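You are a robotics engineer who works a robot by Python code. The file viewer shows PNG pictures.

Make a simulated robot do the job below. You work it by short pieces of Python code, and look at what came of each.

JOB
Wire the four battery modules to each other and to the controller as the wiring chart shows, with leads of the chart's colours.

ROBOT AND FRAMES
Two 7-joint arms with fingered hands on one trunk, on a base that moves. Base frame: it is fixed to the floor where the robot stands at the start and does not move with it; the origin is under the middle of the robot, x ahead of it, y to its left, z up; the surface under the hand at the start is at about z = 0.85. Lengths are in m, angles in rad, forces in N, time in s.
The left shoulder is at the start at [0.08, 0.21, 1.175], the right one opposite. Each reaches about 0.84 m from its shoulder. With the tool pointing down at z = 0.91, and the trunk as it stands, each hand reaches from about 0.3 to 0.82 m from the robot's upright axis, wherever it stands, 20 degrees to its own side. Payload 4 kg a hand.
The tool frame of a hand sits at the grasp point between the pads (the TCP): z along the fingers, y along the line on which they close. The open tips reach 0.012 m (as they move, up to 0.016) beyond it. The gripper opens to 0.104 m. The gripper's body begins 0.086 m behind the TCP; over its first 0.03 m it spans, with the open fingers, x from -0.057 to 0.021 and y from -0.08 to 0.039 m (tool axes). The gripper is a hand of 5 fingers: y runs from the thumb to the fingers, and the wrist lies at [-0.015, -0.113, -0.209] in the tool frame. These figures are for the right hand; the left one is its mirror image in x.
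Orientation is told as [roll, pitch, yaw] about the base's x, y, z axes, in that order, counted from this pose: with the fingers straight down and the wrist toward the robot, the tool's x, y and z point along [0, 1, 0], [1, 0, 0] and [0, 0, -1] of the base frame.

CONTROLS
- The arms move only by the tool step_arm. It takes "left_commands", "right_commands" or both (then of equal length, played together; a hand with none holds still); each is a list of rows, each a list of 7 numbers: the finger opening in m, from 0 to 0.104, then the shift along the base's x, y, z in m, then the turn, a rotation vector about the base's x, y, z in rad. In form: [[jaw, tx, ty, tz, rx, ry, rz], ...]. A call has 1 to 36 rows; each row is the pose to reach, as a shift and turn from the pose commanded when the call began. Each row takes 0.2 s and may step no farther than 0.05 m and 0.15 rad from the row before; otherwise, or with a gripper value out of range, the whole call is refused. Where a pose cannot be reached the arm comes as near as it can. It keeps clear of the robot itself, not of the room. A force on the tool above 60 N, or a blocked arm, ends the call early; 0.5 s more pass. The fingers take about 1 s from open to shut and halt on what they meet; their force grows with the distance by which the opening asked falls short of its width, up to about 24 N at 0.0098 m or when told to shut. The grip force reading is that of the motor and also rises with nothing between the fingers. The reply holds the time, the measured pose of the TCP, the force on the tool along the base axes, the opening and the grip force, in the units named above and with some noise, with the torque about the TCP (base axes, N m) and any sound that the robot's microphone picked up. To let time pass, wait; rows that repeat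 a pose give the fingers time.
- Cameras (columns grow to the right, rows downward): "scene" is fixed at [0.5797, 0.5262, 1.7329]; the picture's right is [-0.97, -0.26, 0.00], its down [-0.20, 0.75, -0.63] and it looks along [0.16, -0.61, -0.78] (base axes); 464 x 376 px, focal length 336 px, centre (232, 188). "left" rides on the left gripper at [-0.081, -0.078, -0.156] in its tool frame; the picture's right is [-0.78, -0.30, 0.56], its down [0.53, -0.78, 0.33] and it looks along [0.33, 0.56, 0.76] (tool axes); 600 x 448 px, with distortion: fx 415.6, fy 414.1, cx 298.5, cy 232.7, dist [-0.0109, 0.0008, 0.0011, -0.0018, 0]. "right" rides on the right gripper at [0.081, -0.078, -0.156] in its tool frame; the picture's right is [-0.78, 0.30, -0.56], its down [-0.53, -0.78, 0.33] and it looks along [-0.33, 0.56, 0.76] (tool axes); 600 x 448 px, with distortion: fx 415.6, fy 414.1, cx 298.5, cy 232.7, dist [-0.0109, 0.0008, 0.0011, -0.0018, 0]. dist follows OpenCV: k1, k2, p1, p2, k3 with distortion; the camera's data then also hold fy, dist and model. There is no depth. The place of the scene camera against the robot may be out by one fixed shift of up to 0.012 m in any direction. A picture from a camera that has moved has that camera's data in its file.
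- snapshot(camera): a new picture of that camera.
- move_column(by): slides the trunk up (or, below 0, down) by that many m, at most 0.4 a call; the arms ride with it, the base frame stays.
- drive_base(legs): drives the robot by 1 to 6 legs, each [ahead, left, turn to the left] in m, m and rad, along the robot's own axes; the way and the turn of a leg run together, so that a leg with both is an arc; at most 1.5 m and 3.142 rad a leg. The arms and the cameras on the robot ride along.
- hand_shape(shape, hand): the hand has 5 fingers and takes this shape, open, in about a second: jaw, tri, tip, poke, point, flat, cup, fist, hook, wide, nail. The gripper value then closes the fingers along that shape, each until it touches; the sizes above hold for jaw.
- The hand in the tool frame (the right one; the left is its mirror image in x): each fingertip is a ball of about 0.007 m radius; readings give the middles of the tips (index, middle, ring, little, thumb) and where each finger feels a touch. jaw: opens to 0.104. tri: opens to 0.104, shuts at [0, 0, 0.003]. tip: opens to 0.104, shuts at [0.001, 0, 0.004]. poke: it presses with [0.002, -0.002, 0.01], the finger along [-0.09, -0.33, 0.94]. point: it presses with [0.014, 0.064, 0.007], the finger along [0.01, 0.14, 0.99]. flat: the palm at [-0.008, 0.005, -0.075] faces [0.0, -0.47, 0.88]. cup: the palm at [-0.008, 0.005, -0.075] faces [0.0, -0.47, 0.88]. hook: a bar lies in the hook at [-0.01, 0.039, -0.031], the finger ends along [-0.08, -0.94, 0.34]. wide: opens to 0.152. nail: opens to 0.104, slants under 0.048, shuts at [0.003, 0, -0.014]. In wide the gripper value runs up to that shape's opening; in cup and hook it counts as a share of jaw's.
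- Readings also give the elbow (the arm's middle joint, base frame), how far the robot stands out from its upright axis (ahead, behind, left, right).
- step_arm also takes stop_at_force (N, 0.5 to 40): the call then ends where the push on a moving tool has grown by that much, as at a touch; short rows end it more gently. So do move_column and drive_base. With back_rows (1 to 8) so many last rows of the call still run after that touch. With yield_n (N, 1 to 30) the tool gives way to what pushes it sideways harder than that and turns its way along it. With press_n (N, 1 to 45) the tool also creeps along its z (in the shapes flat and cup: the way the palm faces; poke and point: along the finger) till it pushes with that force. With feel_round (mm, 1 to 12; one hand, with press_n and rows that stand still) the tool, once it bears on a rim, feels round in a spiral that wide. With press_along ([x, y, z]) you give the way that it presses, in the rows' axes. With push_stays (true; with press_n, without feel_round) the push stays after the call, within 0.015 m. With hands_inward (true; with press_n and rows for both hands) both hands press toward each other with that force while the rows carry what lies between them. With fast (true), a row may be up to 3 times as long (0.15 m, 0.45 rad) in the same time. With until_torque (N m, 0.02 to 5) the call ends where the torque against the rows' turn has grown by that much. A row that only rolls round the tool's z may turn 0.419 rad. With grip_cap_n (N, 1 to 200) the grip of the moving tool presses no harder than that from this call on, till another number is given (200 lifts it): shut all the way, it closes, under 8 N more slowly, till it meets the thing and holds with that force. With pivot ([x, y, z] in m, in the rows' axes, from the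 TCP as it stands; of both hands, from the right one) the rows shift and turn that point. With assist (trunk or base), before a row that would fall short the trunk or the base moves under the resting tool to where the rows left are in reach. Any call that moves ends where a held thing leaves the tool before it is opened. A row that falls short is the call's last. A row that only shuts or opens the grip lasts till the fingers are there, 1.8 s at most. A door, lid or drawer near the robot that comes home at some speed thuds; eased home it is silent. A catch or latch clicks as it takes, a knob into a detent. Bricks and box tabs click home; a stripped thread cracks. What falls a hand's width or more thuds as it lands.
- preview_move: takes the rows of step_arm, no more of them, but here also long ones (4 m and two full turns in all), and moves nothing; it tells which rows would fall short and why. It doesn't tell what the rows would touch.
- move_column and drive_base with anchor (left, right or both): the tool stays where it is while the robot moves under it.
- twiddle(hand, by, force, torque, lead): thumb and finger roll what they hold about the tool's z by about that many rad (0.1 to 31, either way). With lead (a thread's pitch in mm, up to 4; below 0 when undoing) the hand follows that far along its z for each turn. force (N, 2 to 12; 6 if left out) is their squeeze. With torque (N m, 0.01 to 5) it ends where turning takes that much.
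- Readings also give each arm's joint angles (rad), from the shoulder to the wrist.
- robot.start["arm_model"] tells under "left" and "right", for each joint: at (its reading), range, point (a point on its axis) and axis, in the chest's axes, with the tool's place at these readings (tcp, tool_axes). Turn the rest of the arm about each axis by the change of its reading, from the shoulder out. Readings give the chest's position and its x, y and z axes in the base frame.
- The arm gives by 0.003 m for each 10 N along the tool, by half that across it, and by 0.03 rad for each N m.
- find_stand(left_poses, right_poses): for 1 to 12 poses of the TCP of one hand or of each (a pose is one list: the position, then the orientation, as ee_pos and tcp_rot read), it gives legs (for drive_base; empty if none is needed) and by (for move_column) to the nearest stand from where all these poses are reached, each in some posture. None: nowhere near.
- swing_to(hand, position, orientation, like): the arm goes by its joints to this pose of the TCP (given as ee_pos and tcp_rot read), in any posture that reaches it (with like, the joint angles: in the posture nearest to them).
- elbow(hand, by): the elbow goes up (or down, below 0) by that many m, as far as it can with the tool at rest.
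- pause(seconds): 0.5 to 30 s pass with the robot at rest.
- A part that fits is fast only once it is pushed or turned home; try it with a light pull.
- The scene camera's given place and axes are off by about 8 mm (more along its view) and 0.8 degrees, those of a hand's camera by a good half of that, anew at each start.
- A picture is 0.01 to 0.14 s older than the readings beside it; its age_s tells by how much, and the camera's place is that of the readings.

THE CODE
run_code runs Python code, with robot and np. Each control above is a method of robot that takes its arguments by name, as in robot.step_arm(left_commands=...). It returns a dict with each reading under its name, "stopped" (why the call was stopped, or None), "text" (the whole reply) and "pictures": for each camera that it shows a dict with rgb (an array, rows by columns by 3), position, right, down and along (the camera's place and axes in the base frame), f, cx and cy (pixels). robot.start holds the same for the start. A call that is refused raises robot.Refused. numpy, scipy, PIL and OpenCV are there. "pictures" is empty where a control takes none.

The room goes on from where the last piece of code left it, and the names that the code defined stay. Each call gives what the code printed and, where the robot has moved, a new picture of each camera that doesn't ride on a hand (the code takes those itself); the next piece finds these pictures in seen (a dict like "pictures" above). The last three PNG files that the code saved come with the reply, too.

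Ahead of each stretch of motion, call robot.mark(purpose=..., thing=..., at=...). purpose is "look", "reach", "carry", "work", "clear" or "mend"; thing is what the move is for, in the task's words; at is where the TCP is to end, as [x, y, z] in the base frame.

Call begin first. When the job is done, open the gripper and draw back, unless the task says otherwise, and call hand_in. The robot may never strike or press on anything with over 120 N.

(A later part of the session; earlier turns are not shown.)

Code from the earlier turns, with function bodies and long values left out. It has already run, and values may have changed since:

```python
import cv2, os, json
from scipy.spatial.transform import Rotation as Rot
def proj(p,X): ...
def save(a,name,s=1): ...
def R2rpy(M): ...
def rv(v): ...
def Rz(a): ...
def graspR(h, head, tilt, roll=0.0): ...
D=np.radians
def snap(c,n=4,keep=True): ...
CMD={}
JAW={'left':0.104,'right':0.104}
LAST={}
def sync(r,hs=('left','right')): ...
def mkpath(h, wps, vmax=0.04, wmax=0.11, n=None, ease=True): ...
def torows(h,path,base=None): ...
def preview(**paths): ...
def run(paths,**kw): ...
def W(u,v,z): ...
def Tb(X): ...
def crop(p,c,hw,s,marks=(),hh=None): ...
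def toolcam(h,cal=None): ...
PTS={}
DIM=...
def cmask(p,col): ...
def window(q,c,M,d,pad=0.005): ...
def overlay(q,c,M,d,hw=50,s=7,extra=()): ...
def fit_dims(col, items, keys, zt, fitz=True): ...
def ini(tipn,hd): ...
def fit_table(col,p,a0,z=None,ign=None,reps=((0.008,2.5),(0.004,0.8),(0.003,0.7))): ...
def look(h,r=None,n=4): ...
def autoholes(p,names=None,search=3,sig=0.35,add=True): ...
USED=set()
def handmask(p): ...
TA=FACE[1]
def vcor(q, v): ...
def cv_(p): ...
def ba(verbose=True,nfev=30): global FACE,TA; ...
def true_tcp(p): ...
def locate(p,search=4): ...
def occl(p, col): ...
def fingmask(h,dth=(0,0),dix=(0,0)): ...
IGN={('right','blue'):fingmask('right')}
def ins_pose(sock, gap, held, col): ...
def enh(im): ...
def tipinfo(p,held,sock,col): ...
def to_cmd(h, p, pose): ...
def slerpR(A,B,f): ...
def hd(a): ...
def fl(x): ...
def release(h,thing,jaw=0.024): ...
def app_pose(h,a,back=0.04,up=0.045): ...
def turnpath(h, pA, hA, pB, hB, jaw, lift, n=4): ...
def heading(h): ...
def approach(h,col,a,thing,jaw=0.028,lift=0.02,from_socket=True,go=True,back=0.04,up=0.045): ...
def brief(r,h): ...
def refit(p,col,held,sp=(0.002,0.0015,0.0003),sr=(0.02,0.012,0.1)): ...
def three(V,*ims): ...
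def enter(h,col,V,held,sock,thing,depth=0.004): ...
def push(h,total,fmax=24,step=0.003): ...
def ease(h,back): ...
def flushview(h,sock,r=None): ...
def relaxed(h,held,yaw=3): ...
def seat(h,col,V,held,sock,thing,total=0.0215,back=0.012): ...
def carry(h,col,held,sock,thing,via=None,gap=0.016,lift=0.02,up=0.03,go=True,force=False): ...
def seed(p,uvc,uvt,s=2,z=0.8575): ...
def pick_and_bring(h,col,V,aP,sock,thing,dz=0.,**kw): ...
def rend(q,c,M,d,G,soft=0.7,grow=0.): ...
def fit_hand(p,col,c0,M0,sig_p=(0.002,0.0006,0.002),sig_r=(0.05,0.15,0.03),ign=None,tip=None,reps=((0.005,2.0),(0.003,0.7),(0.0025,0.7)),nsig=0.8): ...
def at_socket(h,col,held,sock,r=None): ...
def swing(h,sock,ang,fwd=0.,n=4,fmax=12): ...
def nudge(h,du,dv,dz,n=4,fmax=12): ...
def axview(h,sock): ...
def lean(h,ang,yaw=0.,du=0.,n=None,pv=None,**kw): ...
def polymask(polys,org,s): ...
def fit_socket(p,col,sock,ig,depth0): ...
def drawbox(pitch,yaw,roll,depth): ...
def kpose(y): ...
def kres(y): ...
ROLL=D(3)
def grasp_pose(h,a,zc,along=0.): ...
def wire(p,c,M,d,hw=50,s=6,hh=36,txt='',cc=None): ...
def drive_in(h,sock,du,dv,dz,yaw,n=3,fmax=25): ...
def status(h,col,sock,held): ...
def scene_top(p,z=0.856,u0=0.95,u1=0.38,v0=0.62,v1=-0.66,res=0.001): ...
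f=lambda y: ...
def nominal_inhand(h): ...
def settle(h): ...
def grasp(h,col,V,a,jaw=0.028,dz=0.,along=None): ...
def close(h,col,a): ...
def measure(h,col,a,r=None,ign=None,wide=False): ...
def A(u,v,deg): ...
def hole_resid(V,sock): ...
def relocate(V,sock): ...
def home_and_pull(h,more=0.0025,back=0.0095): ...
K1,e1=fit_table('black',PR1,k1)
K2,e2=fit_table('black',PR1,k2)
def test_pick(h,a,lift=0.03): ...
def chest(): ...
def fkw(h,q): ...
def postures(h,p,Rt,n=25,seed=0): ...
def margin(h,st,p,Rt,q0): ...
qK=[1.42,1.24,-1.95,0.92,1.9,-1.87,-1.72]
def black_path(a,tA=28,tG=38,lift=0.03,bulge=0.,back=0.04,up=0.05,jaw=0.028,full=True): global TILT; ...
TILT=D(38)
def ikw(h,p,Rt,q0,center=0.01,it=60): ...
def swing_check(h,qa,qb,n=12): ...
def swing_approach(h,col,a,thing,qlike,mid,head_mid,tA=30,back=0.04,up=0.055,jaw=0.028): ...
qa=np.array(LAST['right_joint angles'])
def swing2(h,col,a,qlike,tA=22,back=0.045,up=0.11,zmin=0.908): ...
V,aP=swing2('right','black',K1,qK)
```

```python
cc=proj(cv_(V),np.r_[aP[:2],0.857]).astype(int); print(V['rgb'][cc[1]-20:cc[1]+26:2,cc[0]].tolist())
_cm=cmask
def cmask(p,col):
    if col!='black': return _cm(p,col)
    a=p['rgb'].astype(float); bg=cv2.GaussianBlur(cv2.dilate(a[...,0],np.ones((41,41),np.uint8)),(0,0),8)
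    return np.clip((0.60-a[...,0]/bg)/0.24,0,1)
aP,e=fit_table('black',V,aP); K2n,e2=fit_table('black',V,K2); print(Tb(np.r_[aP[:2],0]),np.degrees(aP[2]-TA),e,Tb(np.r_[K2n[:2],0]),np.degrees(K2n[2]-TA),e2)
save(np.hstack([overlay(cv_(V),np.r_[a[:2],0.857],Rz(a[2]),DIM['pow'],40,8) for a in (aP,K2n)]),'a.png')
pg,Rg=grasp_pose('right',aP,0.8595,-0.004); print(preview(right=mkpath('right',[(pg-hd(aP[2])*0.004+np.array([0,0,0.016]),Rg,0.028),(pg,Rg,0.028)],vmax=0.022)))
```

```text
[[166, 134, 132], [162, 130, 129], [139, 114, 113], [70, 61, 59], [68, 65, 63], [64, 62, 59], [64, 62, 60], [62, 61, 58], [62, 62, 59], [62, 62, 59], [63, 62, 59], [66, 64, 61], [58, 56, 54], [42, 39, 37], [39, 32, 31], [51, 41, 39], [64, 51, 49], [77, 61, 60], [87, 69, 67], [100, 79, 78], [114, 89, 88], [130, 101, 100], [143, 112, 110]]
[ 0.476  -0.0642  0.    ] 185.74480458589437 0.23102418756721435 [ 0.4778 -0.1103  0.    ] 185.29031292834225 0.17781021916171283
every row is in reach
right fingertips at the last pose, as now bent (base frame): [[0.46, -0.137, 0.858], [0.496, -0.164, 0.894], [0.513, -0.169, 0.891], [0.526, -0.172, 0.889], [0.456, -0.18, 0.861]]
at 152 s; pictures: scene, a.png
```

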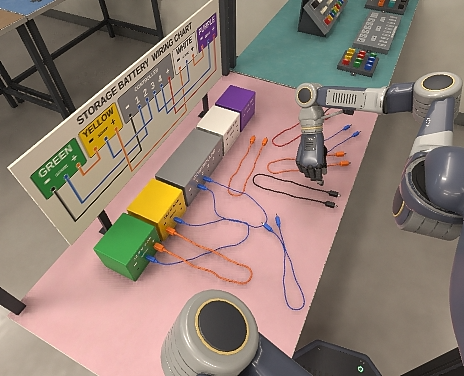

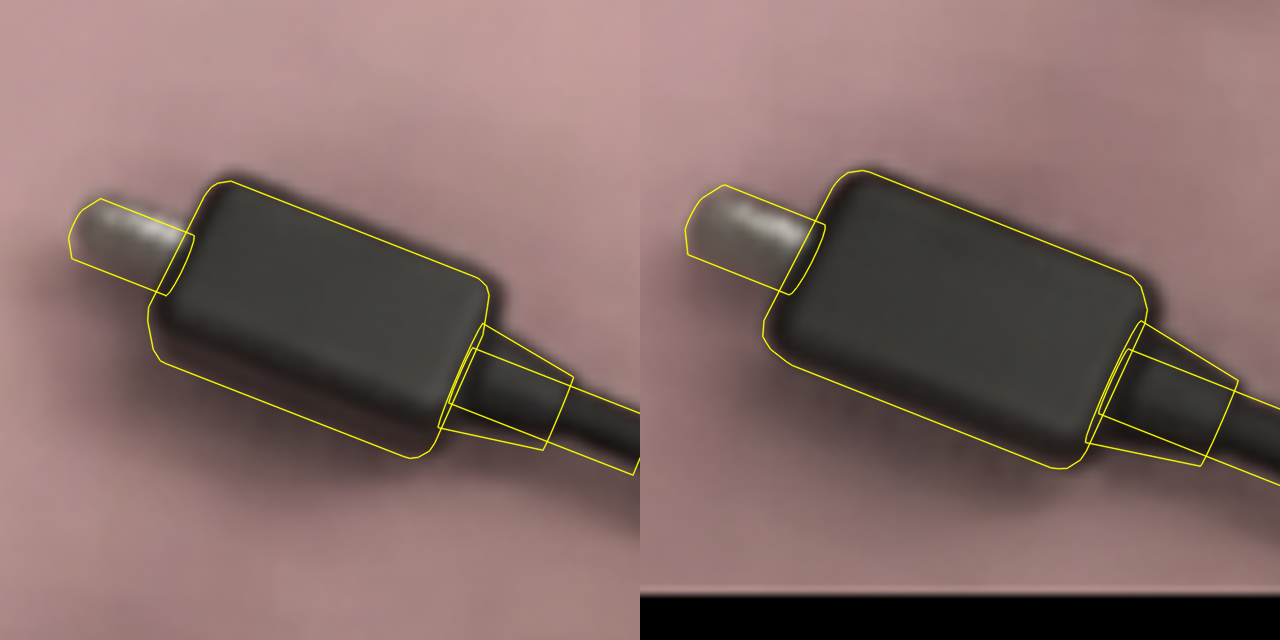

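```python
K2=K2n; IGN['right','pow']=fingmask('right',dth=(0,0),dix=(0,-14))
V,HELD=pick_and_bring('right','black',V,aP,'C-','black lead plug to controller minus',lift=0.05,gap=0.012,up=0.035)
if LAST['right_ee_pos'][2]>0.88: save(wire(V,*HELD,DIM['pow']),'c.png',1.5)
```

```text
pos [ 0.4826 -0.0637  0.8635] F [0.2 0.2 2.7] w 0.0107 gf 18.7 q [1.41, 1.337, -2.128, 0.983, 2.068, -1.749, -1.751] elbow z 1.1909 t 155.0
   right_touch: [[0.0054, 0.0081, 0.0053], -, -, -, [0.0009, -0.0087, 0.0037]]
holes 0 tcp [ 0.4822 -0.0635  0.8628]
  grow 1.34 in hand [0.0014 0.0007 0.0083] [ 0.  -0.5  0.1] [ 1.5 -0.3 16.5]
tips in plug frame [-0.0019 -0.0111  0.0067] [-0.0009  0.0129  0.0026]
34 right hand would fall short: row 31 (row 31: joint 4 at its end (1 is at the shoulder); short by 0.009 m and 3.875 rad; another posture of the arm reaches the last pose; with assist the robot looks for a place from which the rows are in reach)
right fingertips at the last pose, as now bent (base frame): [[0.89, -0.076, 0.893], [0.854, -0.049, 0.93], [0.839, -0.041, 0.926], [0.827, -0.037, 0.924], [0.893, -0.053, 0.893]]
NOT CARRIED
at 155 s; pictures: scene, b.png
```

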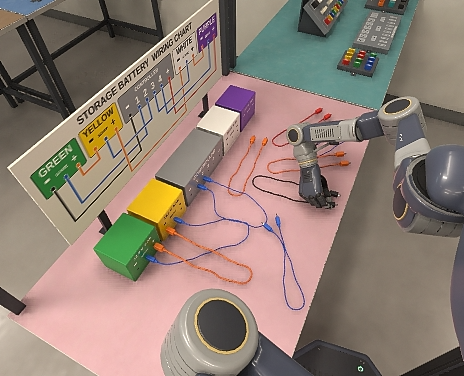

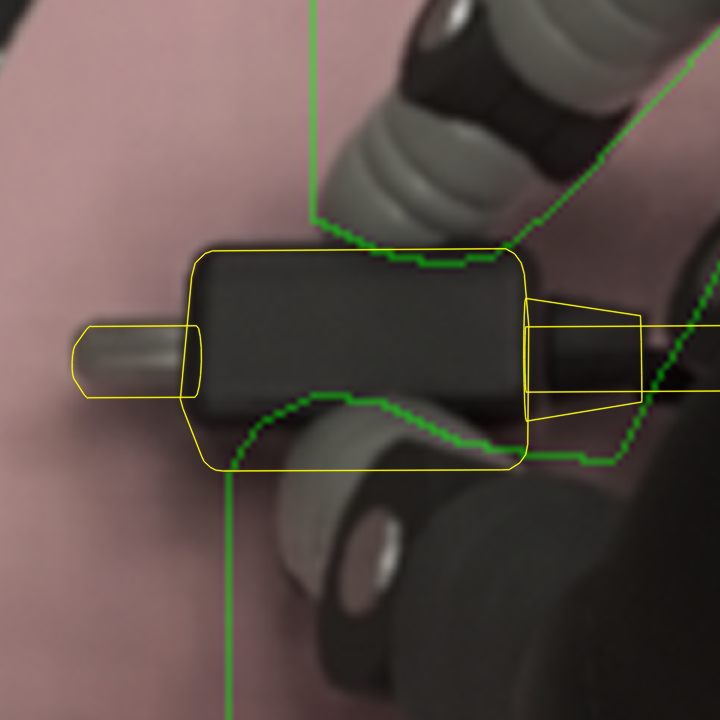

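```python
HELD=relaxed('right',HELD)
def carry_path(h,col,held,sock,mids,gap=0.012,up=0.035,push=True):
    p0,Ra=CMD[h]; pi_,Ri=ins_pose(sock,gap,held,col)
    wps=[(p0+np.array([0,0,up]),Ra,0)]+[(W(*m[:3]),graspR(h,TA+D(m[3]),D(m[4])),0) for m in mids]+[(pi_+W(-0.014,0,0.012),Ri,0),(pi_,Ri,0)]
    path=mkpath(h,wps,vmax=0.035,wmax=0.12)
    return path,path+([(pi_+W(0.028,0,0),Rz(D(-6 if h=='right' else 6))@Ri,0)] if push else [])
C=[[(0.56,-0.02,0.94,140,35),(0.65,0.03,0.955,93,35),(0.74,0.08,0.94,46,38)],
   [(0.54,-0.04,0.94,130,30),(0.6,-0.02,0.955,70,30),(0.72,0.05,0.94,15,38)],
   [(0.6,0.05,0.94,150,30),(0.72,0.13,0.955,100,30),(0.79,0.14,0.94,45,38)],
   [(0.58,0.0,0.92,140,40),(0.68,0.05,0.925,90,45),(0.76,0.09,0.925,45,45)],
   [(0.55,0.05,0.96,140,25),(0.62,0.13,0.98,90,20),(0.73,0.14,0.96,40,30)]]
for mids in C:
    pa,pf=carry_path('right','black',HELD,'C-',mids); rr=robot.preview_move(right_commands=torows('right',pf[::-1][::int(np.ceil(len(pf)/36))][::-1])); print(len(pa),rr['text'].split('\n')[0][:200])
print(rr.keys())
```

```text
31 right hand would fall short: row 29 (row 29: joint 4 at its end (1 is at the shoulder); short by 0.011 m and 3.892 rad; another posture of the arm reaches the last pose; with assist the robot looks fo
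32 right hand would fall short: row 29 (row 29: joint 4 at its end (1 is at the shoulder); short by 0.023 m and 3.7 rad; another posture of the arm reaches the last pose; with assist the robot looks for 
31 right hand would fall short: row 29 (row 29: joint 4 at its end (1 is at the shoulder); short by 0.008 m and 3.927 rad; another posture of the arm reaches the last pose; with assist the robot looks fo
31 right hand would fall short: row 29 (row 29: joint 4 at its end (1 is at the shoulder); short by 0.01 m and 3.927 rad; another posture of the arm reaches the last pose; with assist the robot looks for
31 right hand would fall short: row 29 (row 29: joint 4 at its end (1 is at the shoulder); short by 0.014 m and 3.822 rad; another posture of the arm reaches the last pose; with assist the robot looks fo
dict_keys(['stopped', 'text', 'right hand would fall short', 'right fingertips at the last pose, as now bent (base frame)', 'pictures'])
at 155 s; pictures: scene
```

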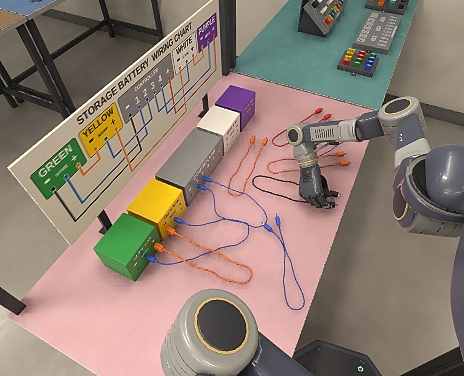

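```python
def torows(h,path,base=None):
    p0,Ra=base or CMD[h]; rows=[]; prev=np.zeros(3)
    for p,M,j in path:
        v=Rot.from_matrix(M@Ra.T).as_rotvec(); a=np.linalg.norm(v)
        if a>1e-6:
            alt=v*(1-2*np.pi/a)
            if np.linalg.norm(alt-prev)<np.linalg.norm(v-prev): v=alt
        prev=v; rows.append([float(np.clip(j,0,0.104)),*map(float,p-p0),*map(float,v)])
    return rows
def run(paths,**kw):
    N=max(len(p) for p in paths.values())
    paths={h:p+[p[-1]]*(N-len(p)) for h,p in paths.items()}
    nch=int(np.ceil(N/36)); k=int(np.ceil(N/nch))
    for i in range(0,N,k):
        r=robot.step_arm(**{h+'_commands':torows(h,p[i:i+k]) for h,p in paths.items()},**kw)
        sync(r,())
        for h,p in paths.items():
            e=p[i:i+k][-1]; CMD[h]=(e[0],e[1]); JAW[h]=e[2]
            if r['stopped'] or np.linalg.norm(e[0]-r[h+'_ee_pos'])>0.012 or any(x in kw for x in('press_n','yield_n')): sync(r,(h,))
        if r['stopped']: print('STOPPED',r['stopped']); break
    return r
pa,pf=carry_path('right','black',HELD,'C-',C[0]); t=preview(right=pf); print(t)
rows=np.array(torows('right',pa)); print(np.linalg.norm(np.diff(rows[:,4:],axis=0),axis=1).max())
if 'every row' in t:
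    robot.mark(purpose="carry",thing="black lead plug to controller minus",at=fl(pa[-1][0]))
    r=run({'right':pa}); brief(r,'right')
    V,HELD,im2=at_socket('right','black',HELD,'C-',r)
    save(V['rgb'],'a.png',1.5); save(np.hstack([im2[144:576],wire(V,*HELD,DIM['pow'])]),'b.png',1.2)
```

```text
every row is in reach
right fingertips at the last pose, as now bent (base frame): [[0.873, -0.073, 0.893], [0.838, -0.045, 0.93], [0.823, -0.036, 0.926], [0.812, -0.031, 0.924], [0.877, -0.05, 0.893]]
0.11704812002538582
pos [0.8392 0.1146 0.895 ] F [ 0.8  0.1 -0.4] w 0.0102 gf 10.4 q [0.593, 0.565, -0.906, 1.37, -0.407, -1.522, 2.257] elbow z 0.9914 t 163.2
   right_touch: [[0.0006, 0.0073, 0.0045], -, -, -, [0.0003, -0.0076, 0.0022]]
([('C3', [0.0, -0.0]), ('C4', [-0.0, 0.0]), ('C+', [-0.2, 0.2]), ('W-', [-0.1, 0.2]), ('WS', [0.1, -0.3])], array([ 0.8,  0.8, -0.7, -0. ,  0.1,  0.3]))
  grow 1.96 in hand [0.0014 0.0007 0.0082] [-0.1 -0.   0.1] [ 0.1 -0.1 -5.9]
tip (array([-13. ,  -3. ,  -1.3]), array([-5.7, -0.2]))
at 163 s; pictures: scene, a.png, b.png
```

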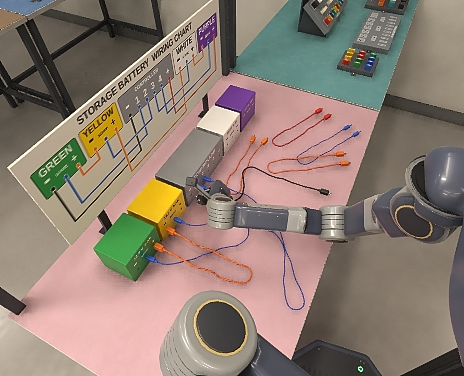

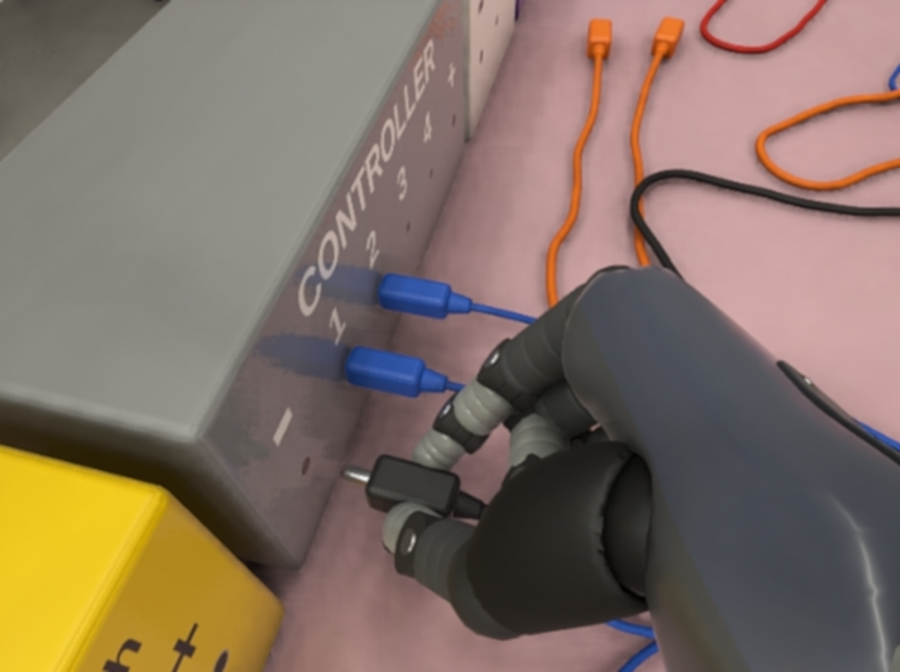

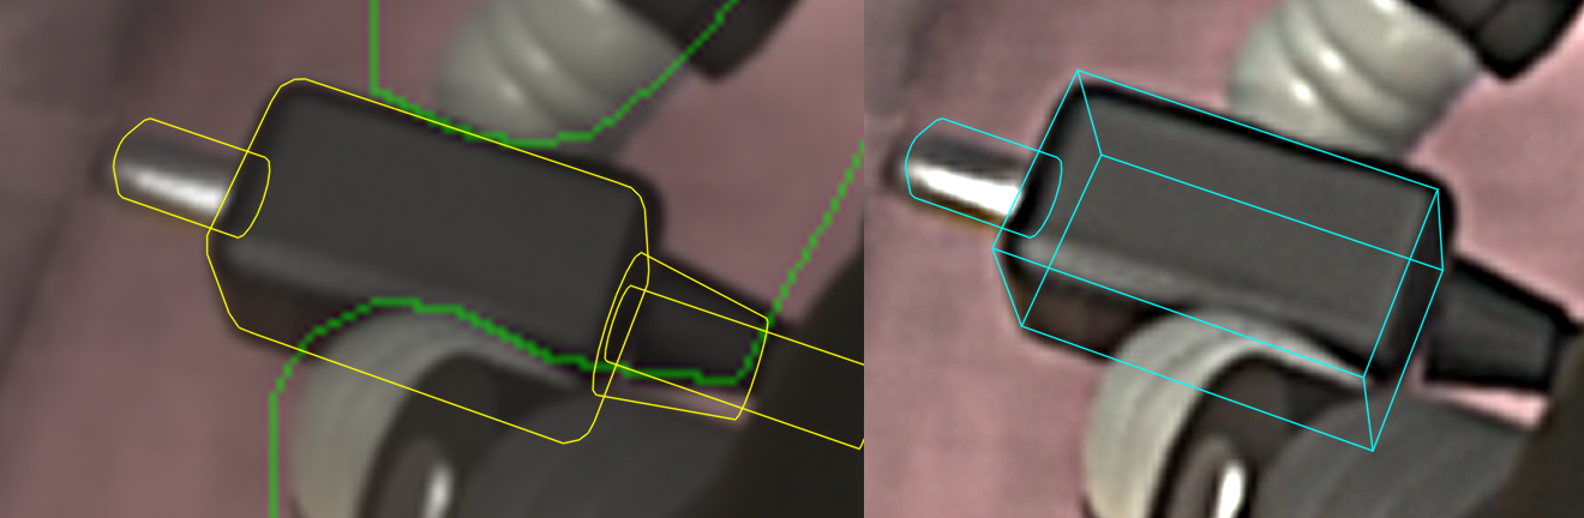

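```python
relocate(V,'C-')
d=DIM['pow']; tipuv=proj(toolcam('right'),HELD[0]+HELD[1][:,0]*(d['L']/2+d['Lp']))+np.array([-0.5,1.2])
c,M,x,q=fit_hand(V,'black',*HELD,sig_p=(0.002,0.0015,0.0003),sig_r=(0.02,0.012,0.1),ign=IGN['right','pow'],tip=tipuv,nsig=2.0); print(x); HELD=(c,M)
print(tipinfo(V,HELD,'C-','black'))
E,H2,im1,F,ti,slip=enter('right','black',V,HELD,'C-','push black plug into controller minus',depth=0.003)
save(axview('right','C-'),'a.png')
```

```text
target hole [ 0.1 -0.6] 0.29 40
view offset [ 0.7  1.3 -0.4 -0.1  0.1  0.4] left [-0.   0.2]
  grow 1.46 [0.     0.     0.     0.002  0.0004 0.0224]
(array([-13.1,  -2.1,  -1.2]), array([-4.4, -0.3]))
pos [0.8547 0.1134 0.8945] F [-2.6 -1.2 -1.2] w 0.0122 gf 21.5 q [0.62, 0.592, -0.927, 1.344, -0.37, -1.442, 2.215] elbow z 0.9931 t 165.3
   right_touch: [[0.0016, 0.0092, 0.0041], -, -, -, [0.0002, -0.0059, 0.0026]]
  grow 0.54 in hand [0.0017 0.0025 0.0082] [ 0.3 -1.8  0.1] [0.4 0.3 7.8]
tip (array([ 2.7, -0.6,  0.4]), array([ 7.5, -0.1]))
tips [0.0014, 0.0127, 0.0044] [-0.0005, -0.0112, 0.0026] torque [-0.0314  0.0038 -0.08  ]
at 166 s; pictures: scene, a.png
```

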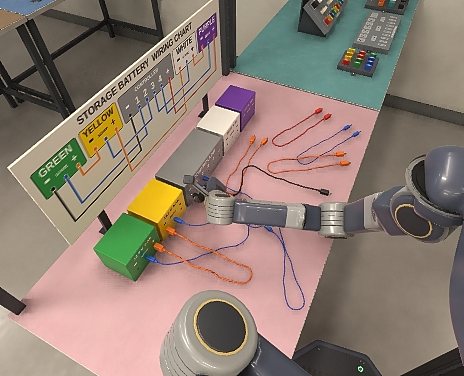

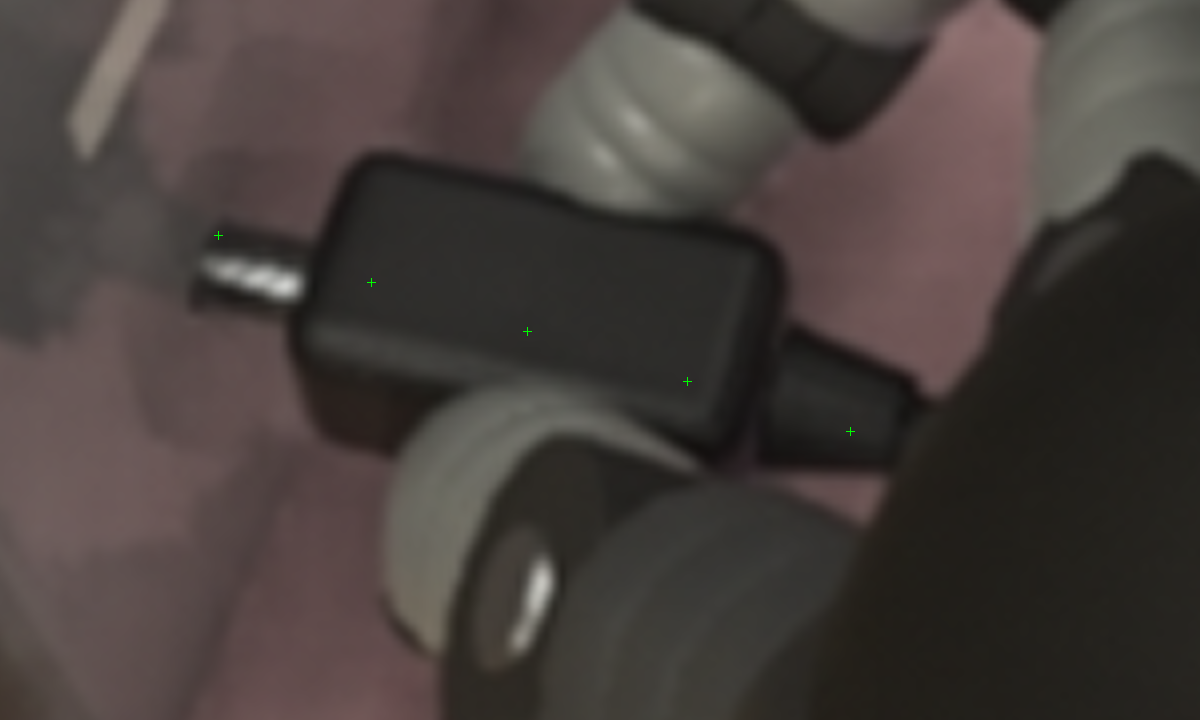

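```python
r=drive_in('right','C-',0.006,0.0022,0,D(-4))
save(axview('right','C-'),'a.png')
```

```text
pos [0.8579 0.1151 0.8949] F [-8.3 -2.6  0.9] w 0.0101 gf 23.9 q [0.553, 0.63, -0.899, 1.281, -0.367, -1.494, 2.283] elbow z 0.9993 t 166.7
   right_touch: [[0.0, 0.0092, 0.0035], -, -, -, [0.0002, -0.0046, 0.0019]]
tips [0.0016, 0.0133, 0.0048] [0.0004, -0.0097, 0.0016] torque [-0.008   0.0392 -0.06  ]
at 167 s; pictures: scene, a.png
```

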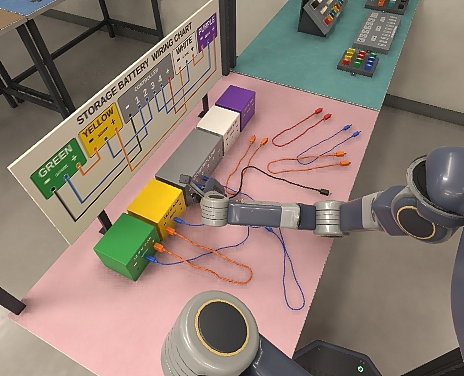

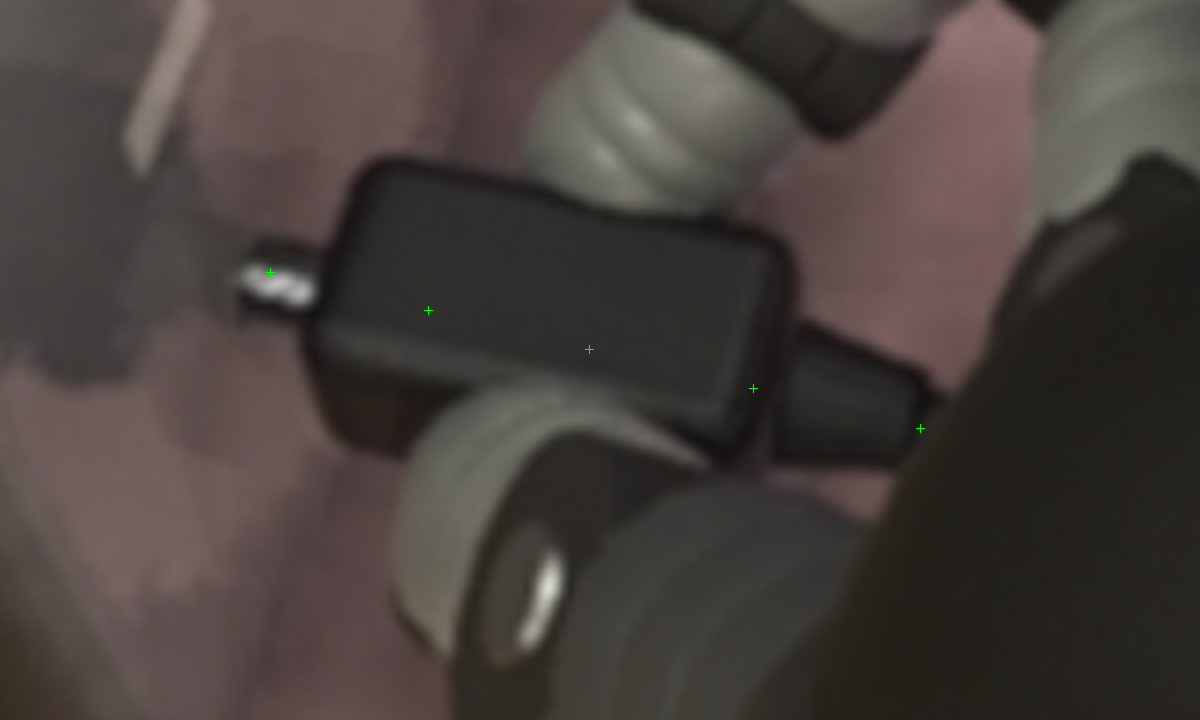

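```python
r=drive_in('right','C-',0.0065,0.001,-0.0003,D(-4))
if 'snap' in r['text']: r=home_and_pull('right'); USED.add('C-')
save(axview('right','C-'),'b.png')
S1=snap('scene',8); save(scene_top(S1),'a.png',1.2)
```

```text
pos [0.8644 0.1167 0.8952] F [-10.4  -0.7   0.9] w 0.0101 gf 24.4 q [0.487, 0.672, -0.869, 1.206, -0.365, -1.538, 2.354] elbow z 1.0077 t 167.7
   right_touch: [[0.0005, 0.0102, 0.0037], -, -, -, [-0.0017, -0.0049, 0.0018]]
   heard: snap
pos [0.862  0.1167 0.8955] F [ 0.7 -2.7 -0.7] w 0.0102 gf 24.6 q [0.492, 0.661, -0.869, 1.223, -0.374, -1.545, 2.349] elbow z 1.0036 t 168.7
   right_touch: [[-0.0005, 0.0094, 0.0038], -, -, -, [0.0005, -0.0061, 0.0018]]
tips [0.0005, 0.0124, 0.0037] [0.0001, -0.0107, 0.002] torque [-0.0098 -0.002   0.01  ]
at 169 s; pictures: scene, b.png, a.png
```

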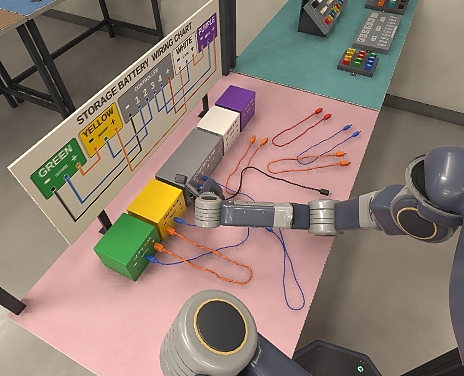

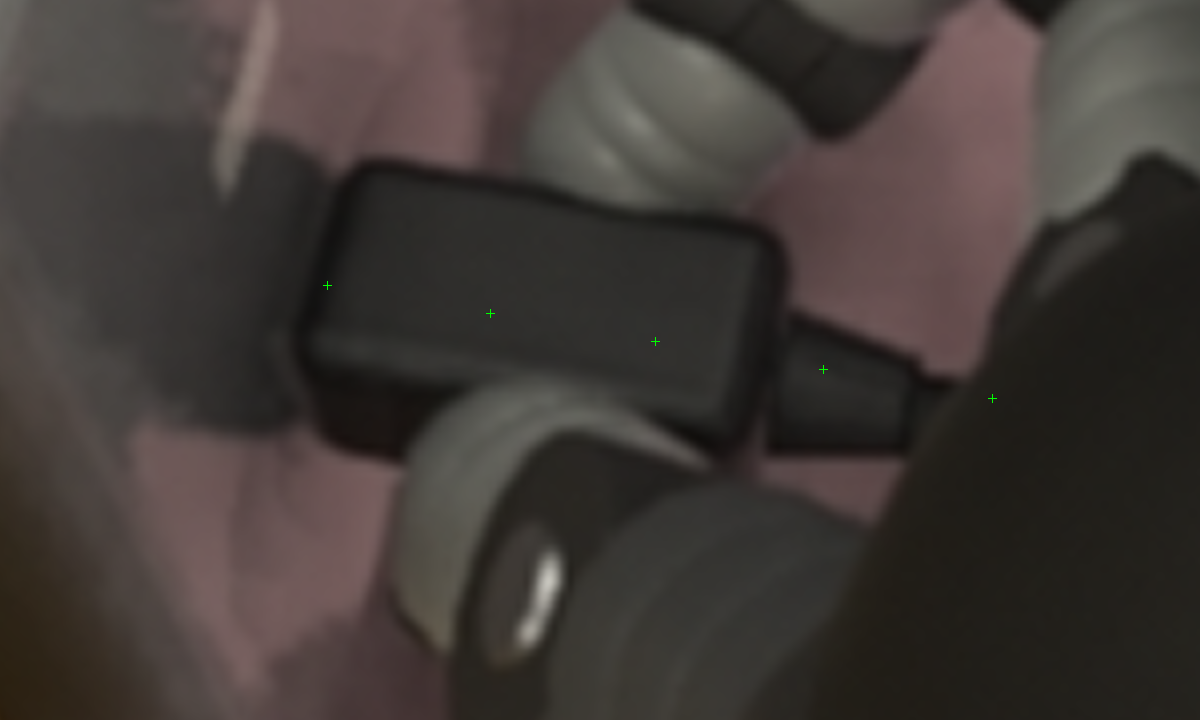

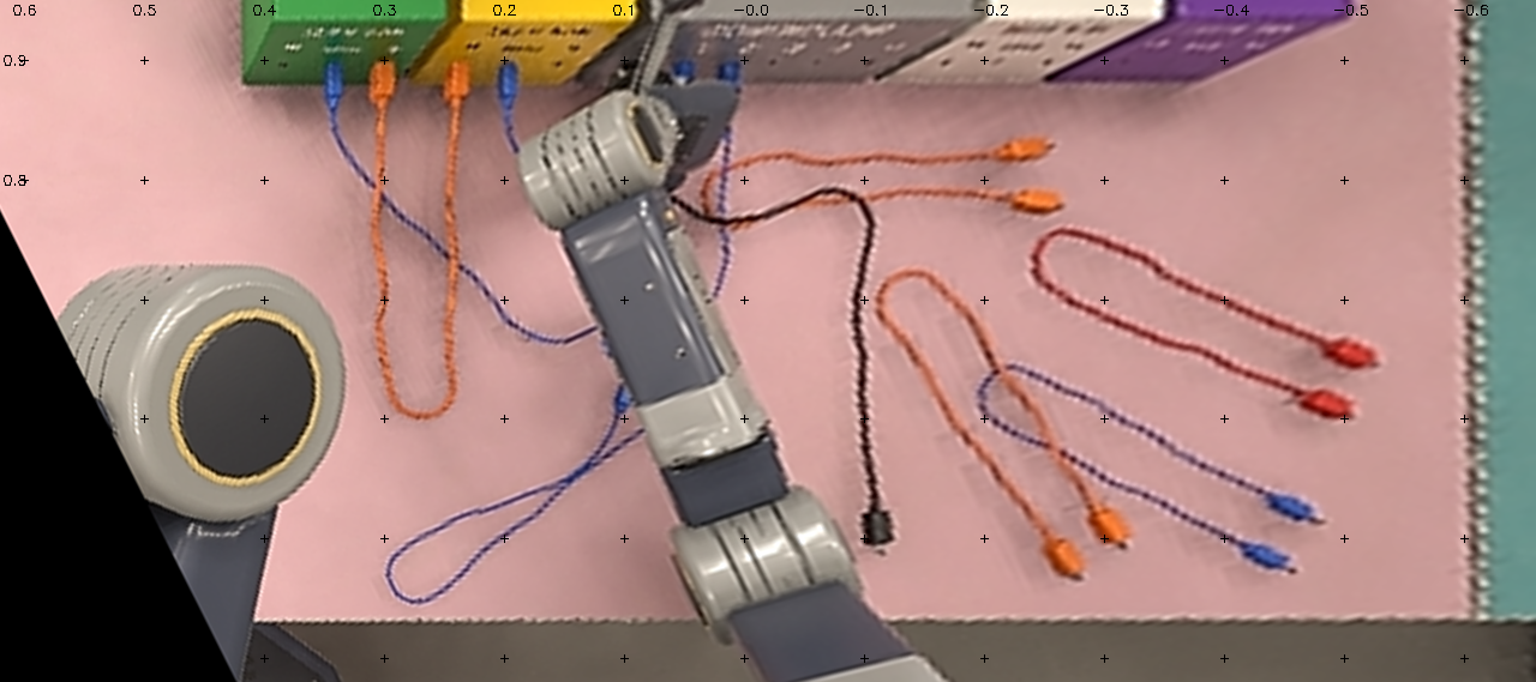

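```python
K2=A(0.507,-0.109,185)
for tG in (38,34,30):
    pa=black_path(K2,tA=26,tG=tG); print(tG,len(pa),preview(right=pa).split('\n')[0][:230], margin('right',(0.2007,0.3685,8.7,1.25),*grasp_pose('right',K2,0.86,-0.004),qK))
```

```text
38 33 every row is in reach (0.05, array([ 1.2864,  1.2145, -1.8351,  0.5977,  1.8024, -1.9547, -1.9096]))
34 33 every row is in reach (0.1, array([ 1.3505,  1.2342, -1.8402,  0.6905,  1.8227, -1.9072, -1.9109]))
30 33 every row is in reach (0.15, array([ 1.4111,  1.2498, -1.8392,  0.7728,  1.8353, -1.862 , -1.9199]))
at 169 s; pictures: scene
```

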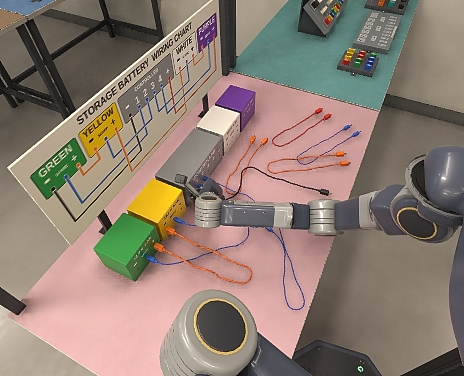

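```python
release('right','black lead plug in controller minus',0.024)
pa=black_path(K2,tA=28,tG=36,full=False); print(preview(right=pa).split('\n')[0])
robot.mark(purpose="reach",thing="other plug of the black lead",at=fl(grasp_pose('right',K2,0.86)[0]))
r=run({'right':pa}); brief(r,'right')
V,aP=measure('right','black',K2,r); print(np.degrees(TILT))
```

```text
every row is in reach
pos [ 0.5483 -0.105   0.9116] F [-0.8 -0.3 -0.5] w 0.0291 gf 0.1 q [1.377, 1.295, -1.682, 0.803, 1.812, -1.953, -1.848] elbow z 1.1742 t 177.3
holes 0 None
plug [ 0.507  -0.1058] 184.7161646627475 moved [ 0.7  3.1 -0.3] err 0.243
36.0
at 177 s; pictures: scene, a.png
```

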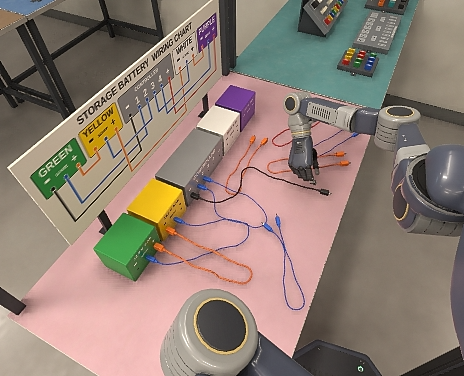

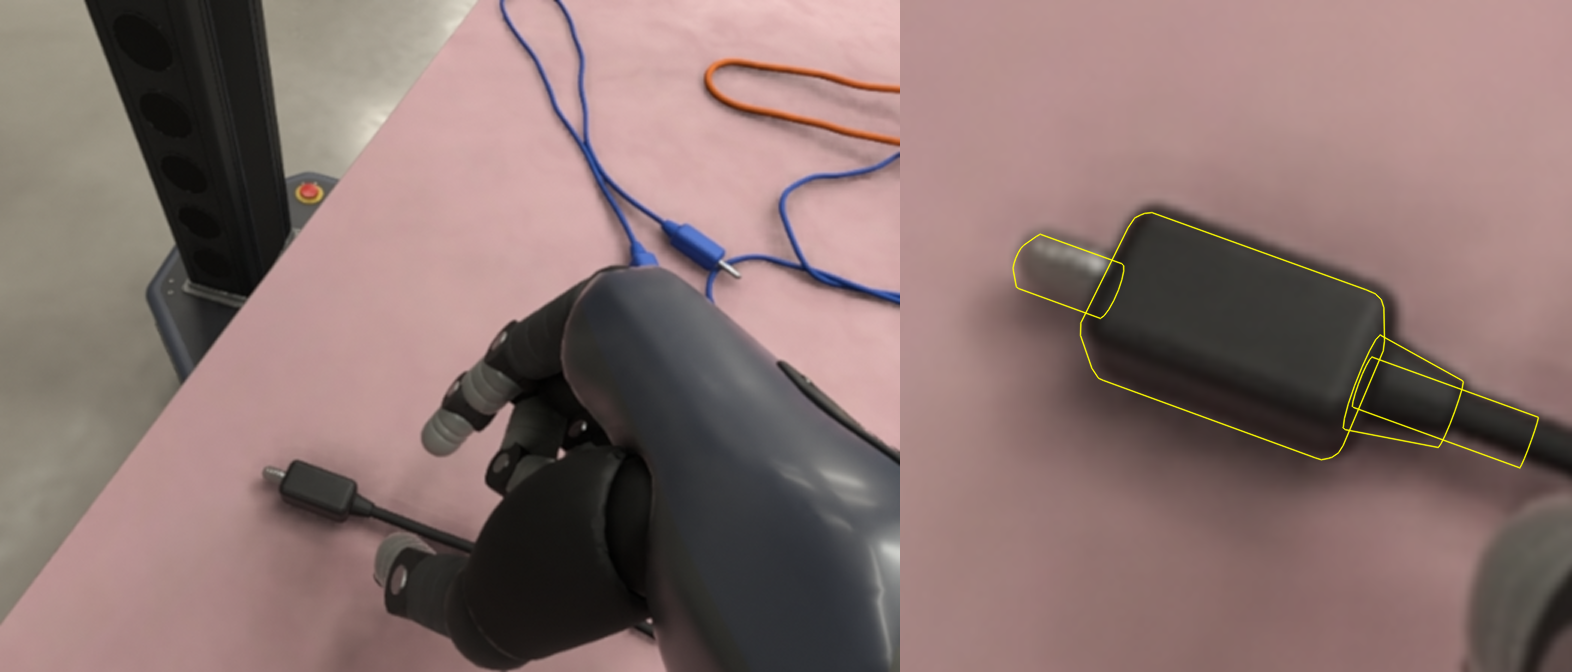

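```python
G,HELD,im1=grasp('right','black',V,aP,jaw=0.028)
HELD=relaxed('right',HELD)
pa,pf=carry_path('right','black',HELD,'G-',[(0.57,-0.03,0.975,140,35),(0.64,0.14,1.01,88,36),(0.73,0.32,0.97,35,36)]); t=preview(right=pf); print(len(pa),t)
if 'every row' in t and LAST['right_gripper_force']>6 and LAST['right_grip_width']>0.006:
    robot.mark(purpose="carry",thing="black lead plug to green minus",at=fl(pa[-1][0]))
    r=run({'right':pa}); brief(r,'right')
    V,HELD,im2=at_socket('right','black',HELD,'G-',r)
    save(V['rgb'],'a.png',1.5); save(np.hstack([im1[144:576],wire(V,*HELD,DIM['pow'])]),'b.png',1.2)
else: save(im1,'b.png')
```

```text
pos [ 0.5128 -0.1052  0.8628] F [ 1.4 -0.   1.6] w 0.0119 gf 10.7 q [1.344, 1.222, -1.829, 0.696, 1.808, -1.923, -1.874] elbow z 1.1523 t 180.5
   right_touch: [[-0.0004, 0.007, 0.0044], -, -, -, [-0.0003, -0.0076, 0.0021]]
holes 0 tcp [ 0.5121 -0.1038  0.863 ]
  grow 2.76 in hand [ 0.0004 -0.0012  0.0073] [-0.6 -0.1 -0. ] [2.9 0.1 2.2]
tips in plug frame [-0.001  -0.0119  0.0032] [-0.003   0.0117  0.0043]
30 every row is in reach
right fingertips at the last pose, as now bent (base frame): [[0.93, 0.199, 0.892], [0.895, 0.226, 0.932], [0.88, 0.236, 0.929], [0.868, 0.24, 0.928], [0.936, 0.223, 0.893]]
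pos [0.8423 0.3901 0.8948] F [0.9 0.6 0.2] w 0.0128 gf 11.0 q [-0.305, 0.96, -0.777, 0.672, -0.229, -1.721, 2.7] elbow z 1.0648 t 188.2
   right_touch: [[0.0004, 0.0069, 0.0023], -, -, -, [0.001, -0.0079, 0.0027]]
([('Y+', [0.0, 0.1])], array([-0.2,  0.5, -0.9,  0.6,  0. , -0.1]))
  grow 4.5 in hand [0.01   0.0017 0.0142] [11.8 -3.2  0.1] [-1.3 -0.1  0.8]
tip (array([ 0.6, -4.4, -0.5]), array([0.6, 0.1]))
at 189 s; pictures: scene, a.png, b.png
```

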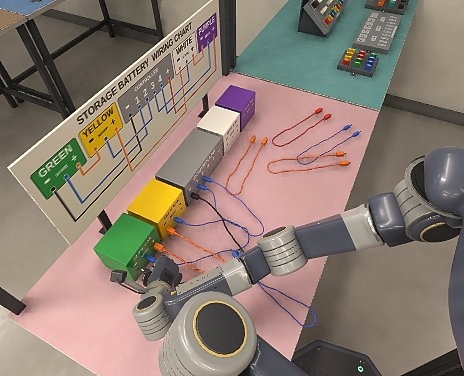

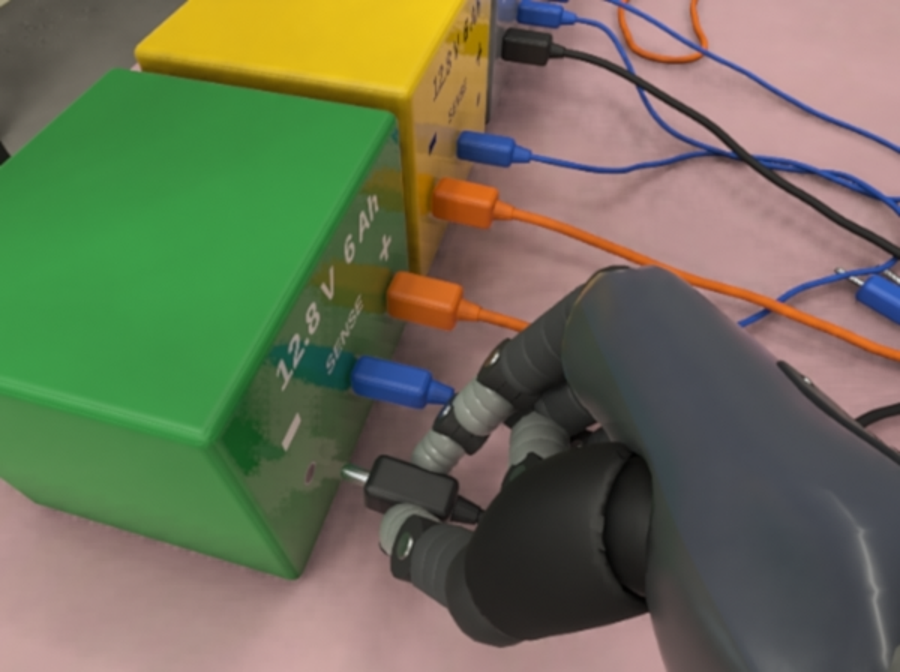

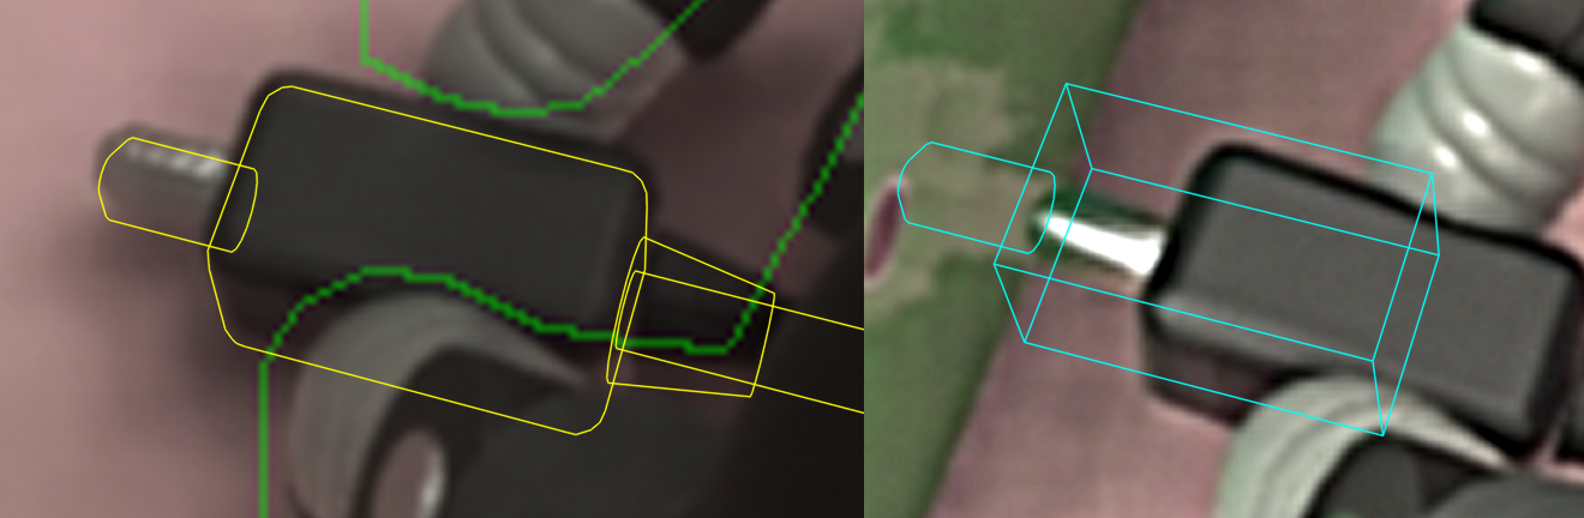

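```python
_cm2=cmask
def cmask(p,col):
    if col!='black' or not p.get('green'): return _cm2(p,col)
    a=p['rgb'].astype(float); return np.clip((112-a[...,0])/40,0,1)*np.clip((16-(a[...,1]-a[...,0]))/8,0,1)
V['green']=True; N=nominal_inhand('right')
c,M,x,q=fit_hand(V,'black',np.array([0.0008,-0.0005,0.0076]),N,sig_p=(0.002,0.0015,0.0003),sig_r=(0.02,0.012,0.1),ign=IGN['right','pow']); print(c,x); HELD=(c,M)
relocate(V,'G-'); print(tipinfo(V,HELD,'G-','black'),N.T@c)
save(np.hstack([wire(V,*HELD,DIM['pow']),crop(V,(245,322),50,6,marks=[proj(cv_(V),PTS['G-'])],hh=36)]),'b.png',1.3)
```

```text
grow 7.98 [0.0068 0.0027 0.0115] [ 0.0072 -0.0033  0.0002  0.004  -0.0086 -0.231 ]
target hole [-0.5 -1. ] 0.26 35
view offset [-0.7  1.2 -0.9  0.1  0.1  0.4] left [0.1 0.2]
(array([ -4.7, -11. ,   0.2]), array([-14.9,   1.3])) [ 0.0123 -0.0025 -0.0054]
at 189 s; pictures: b.png
```

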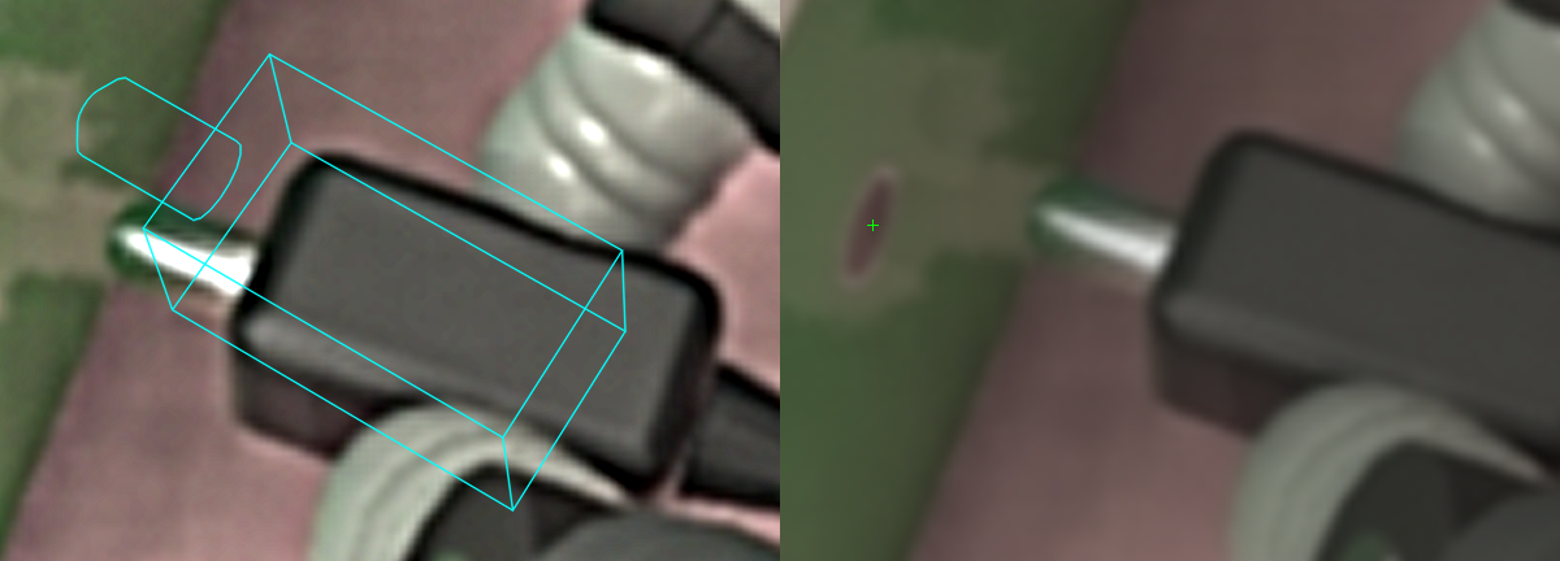

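```python
a=V['rgb']; print([a[y,x].tolist() for x,y in ((270,320),(255,308),(245,305),(240,325),(250,338),(252,346),(215,300),(310,312),(305,335))])
def cmask(p,col):
    if col!='black' or not p.get('green'): return _cm2(p,col)
    a=p['rgb'].astype(float); return np.clip((82-a[...,0])/14,0,1)*np.clip((12-(a[...,1]-a[...,0]))/6,0,1)
c,M,x,q=fit_hand(V,'black',np.array([0.0008,-0.0005,0.0076]),N,sig_p=(0.002,0.0015,0.0003),sig_r=(0.02,0.012,0.1),ign=IGN['right','pow'],reps=((0.003,1.0),(0.002,0.7))); print(c,x); HELD=(c,M)
print(tipinfo(V,HELD,'G-','black'),N.T@c)
mk={'rgb':np.repeat((cmask(V,'black')*255).astype(np.uint8)[...,None],3,2)}
save(np.hstack([wire(V,*HELD,DIM['pow']),crop(mk,(272,322),50,6,hh=36)]),'b.png',1.3)
```

```text
[[65, 64, 60], [57, 57, 54], [83, 67, 65], [90, 73, 70], [57, 46, 44], [114, 92, 89], [81, 85, 64], [131, 102, 100], [40, 39, 37]]
  grow 1.37 [ 0.0014 -0.0002  0.0079] [ 0.0007 -0.0003  0.0001  0.0087 -0.0067 -0.0665]
(array([-10.4,  -4.2,  -0.3]), array([-5.5,  0.7])) [ 0.0058  0.0005 -0.0056]
at 189 s; pictures: b.png
```

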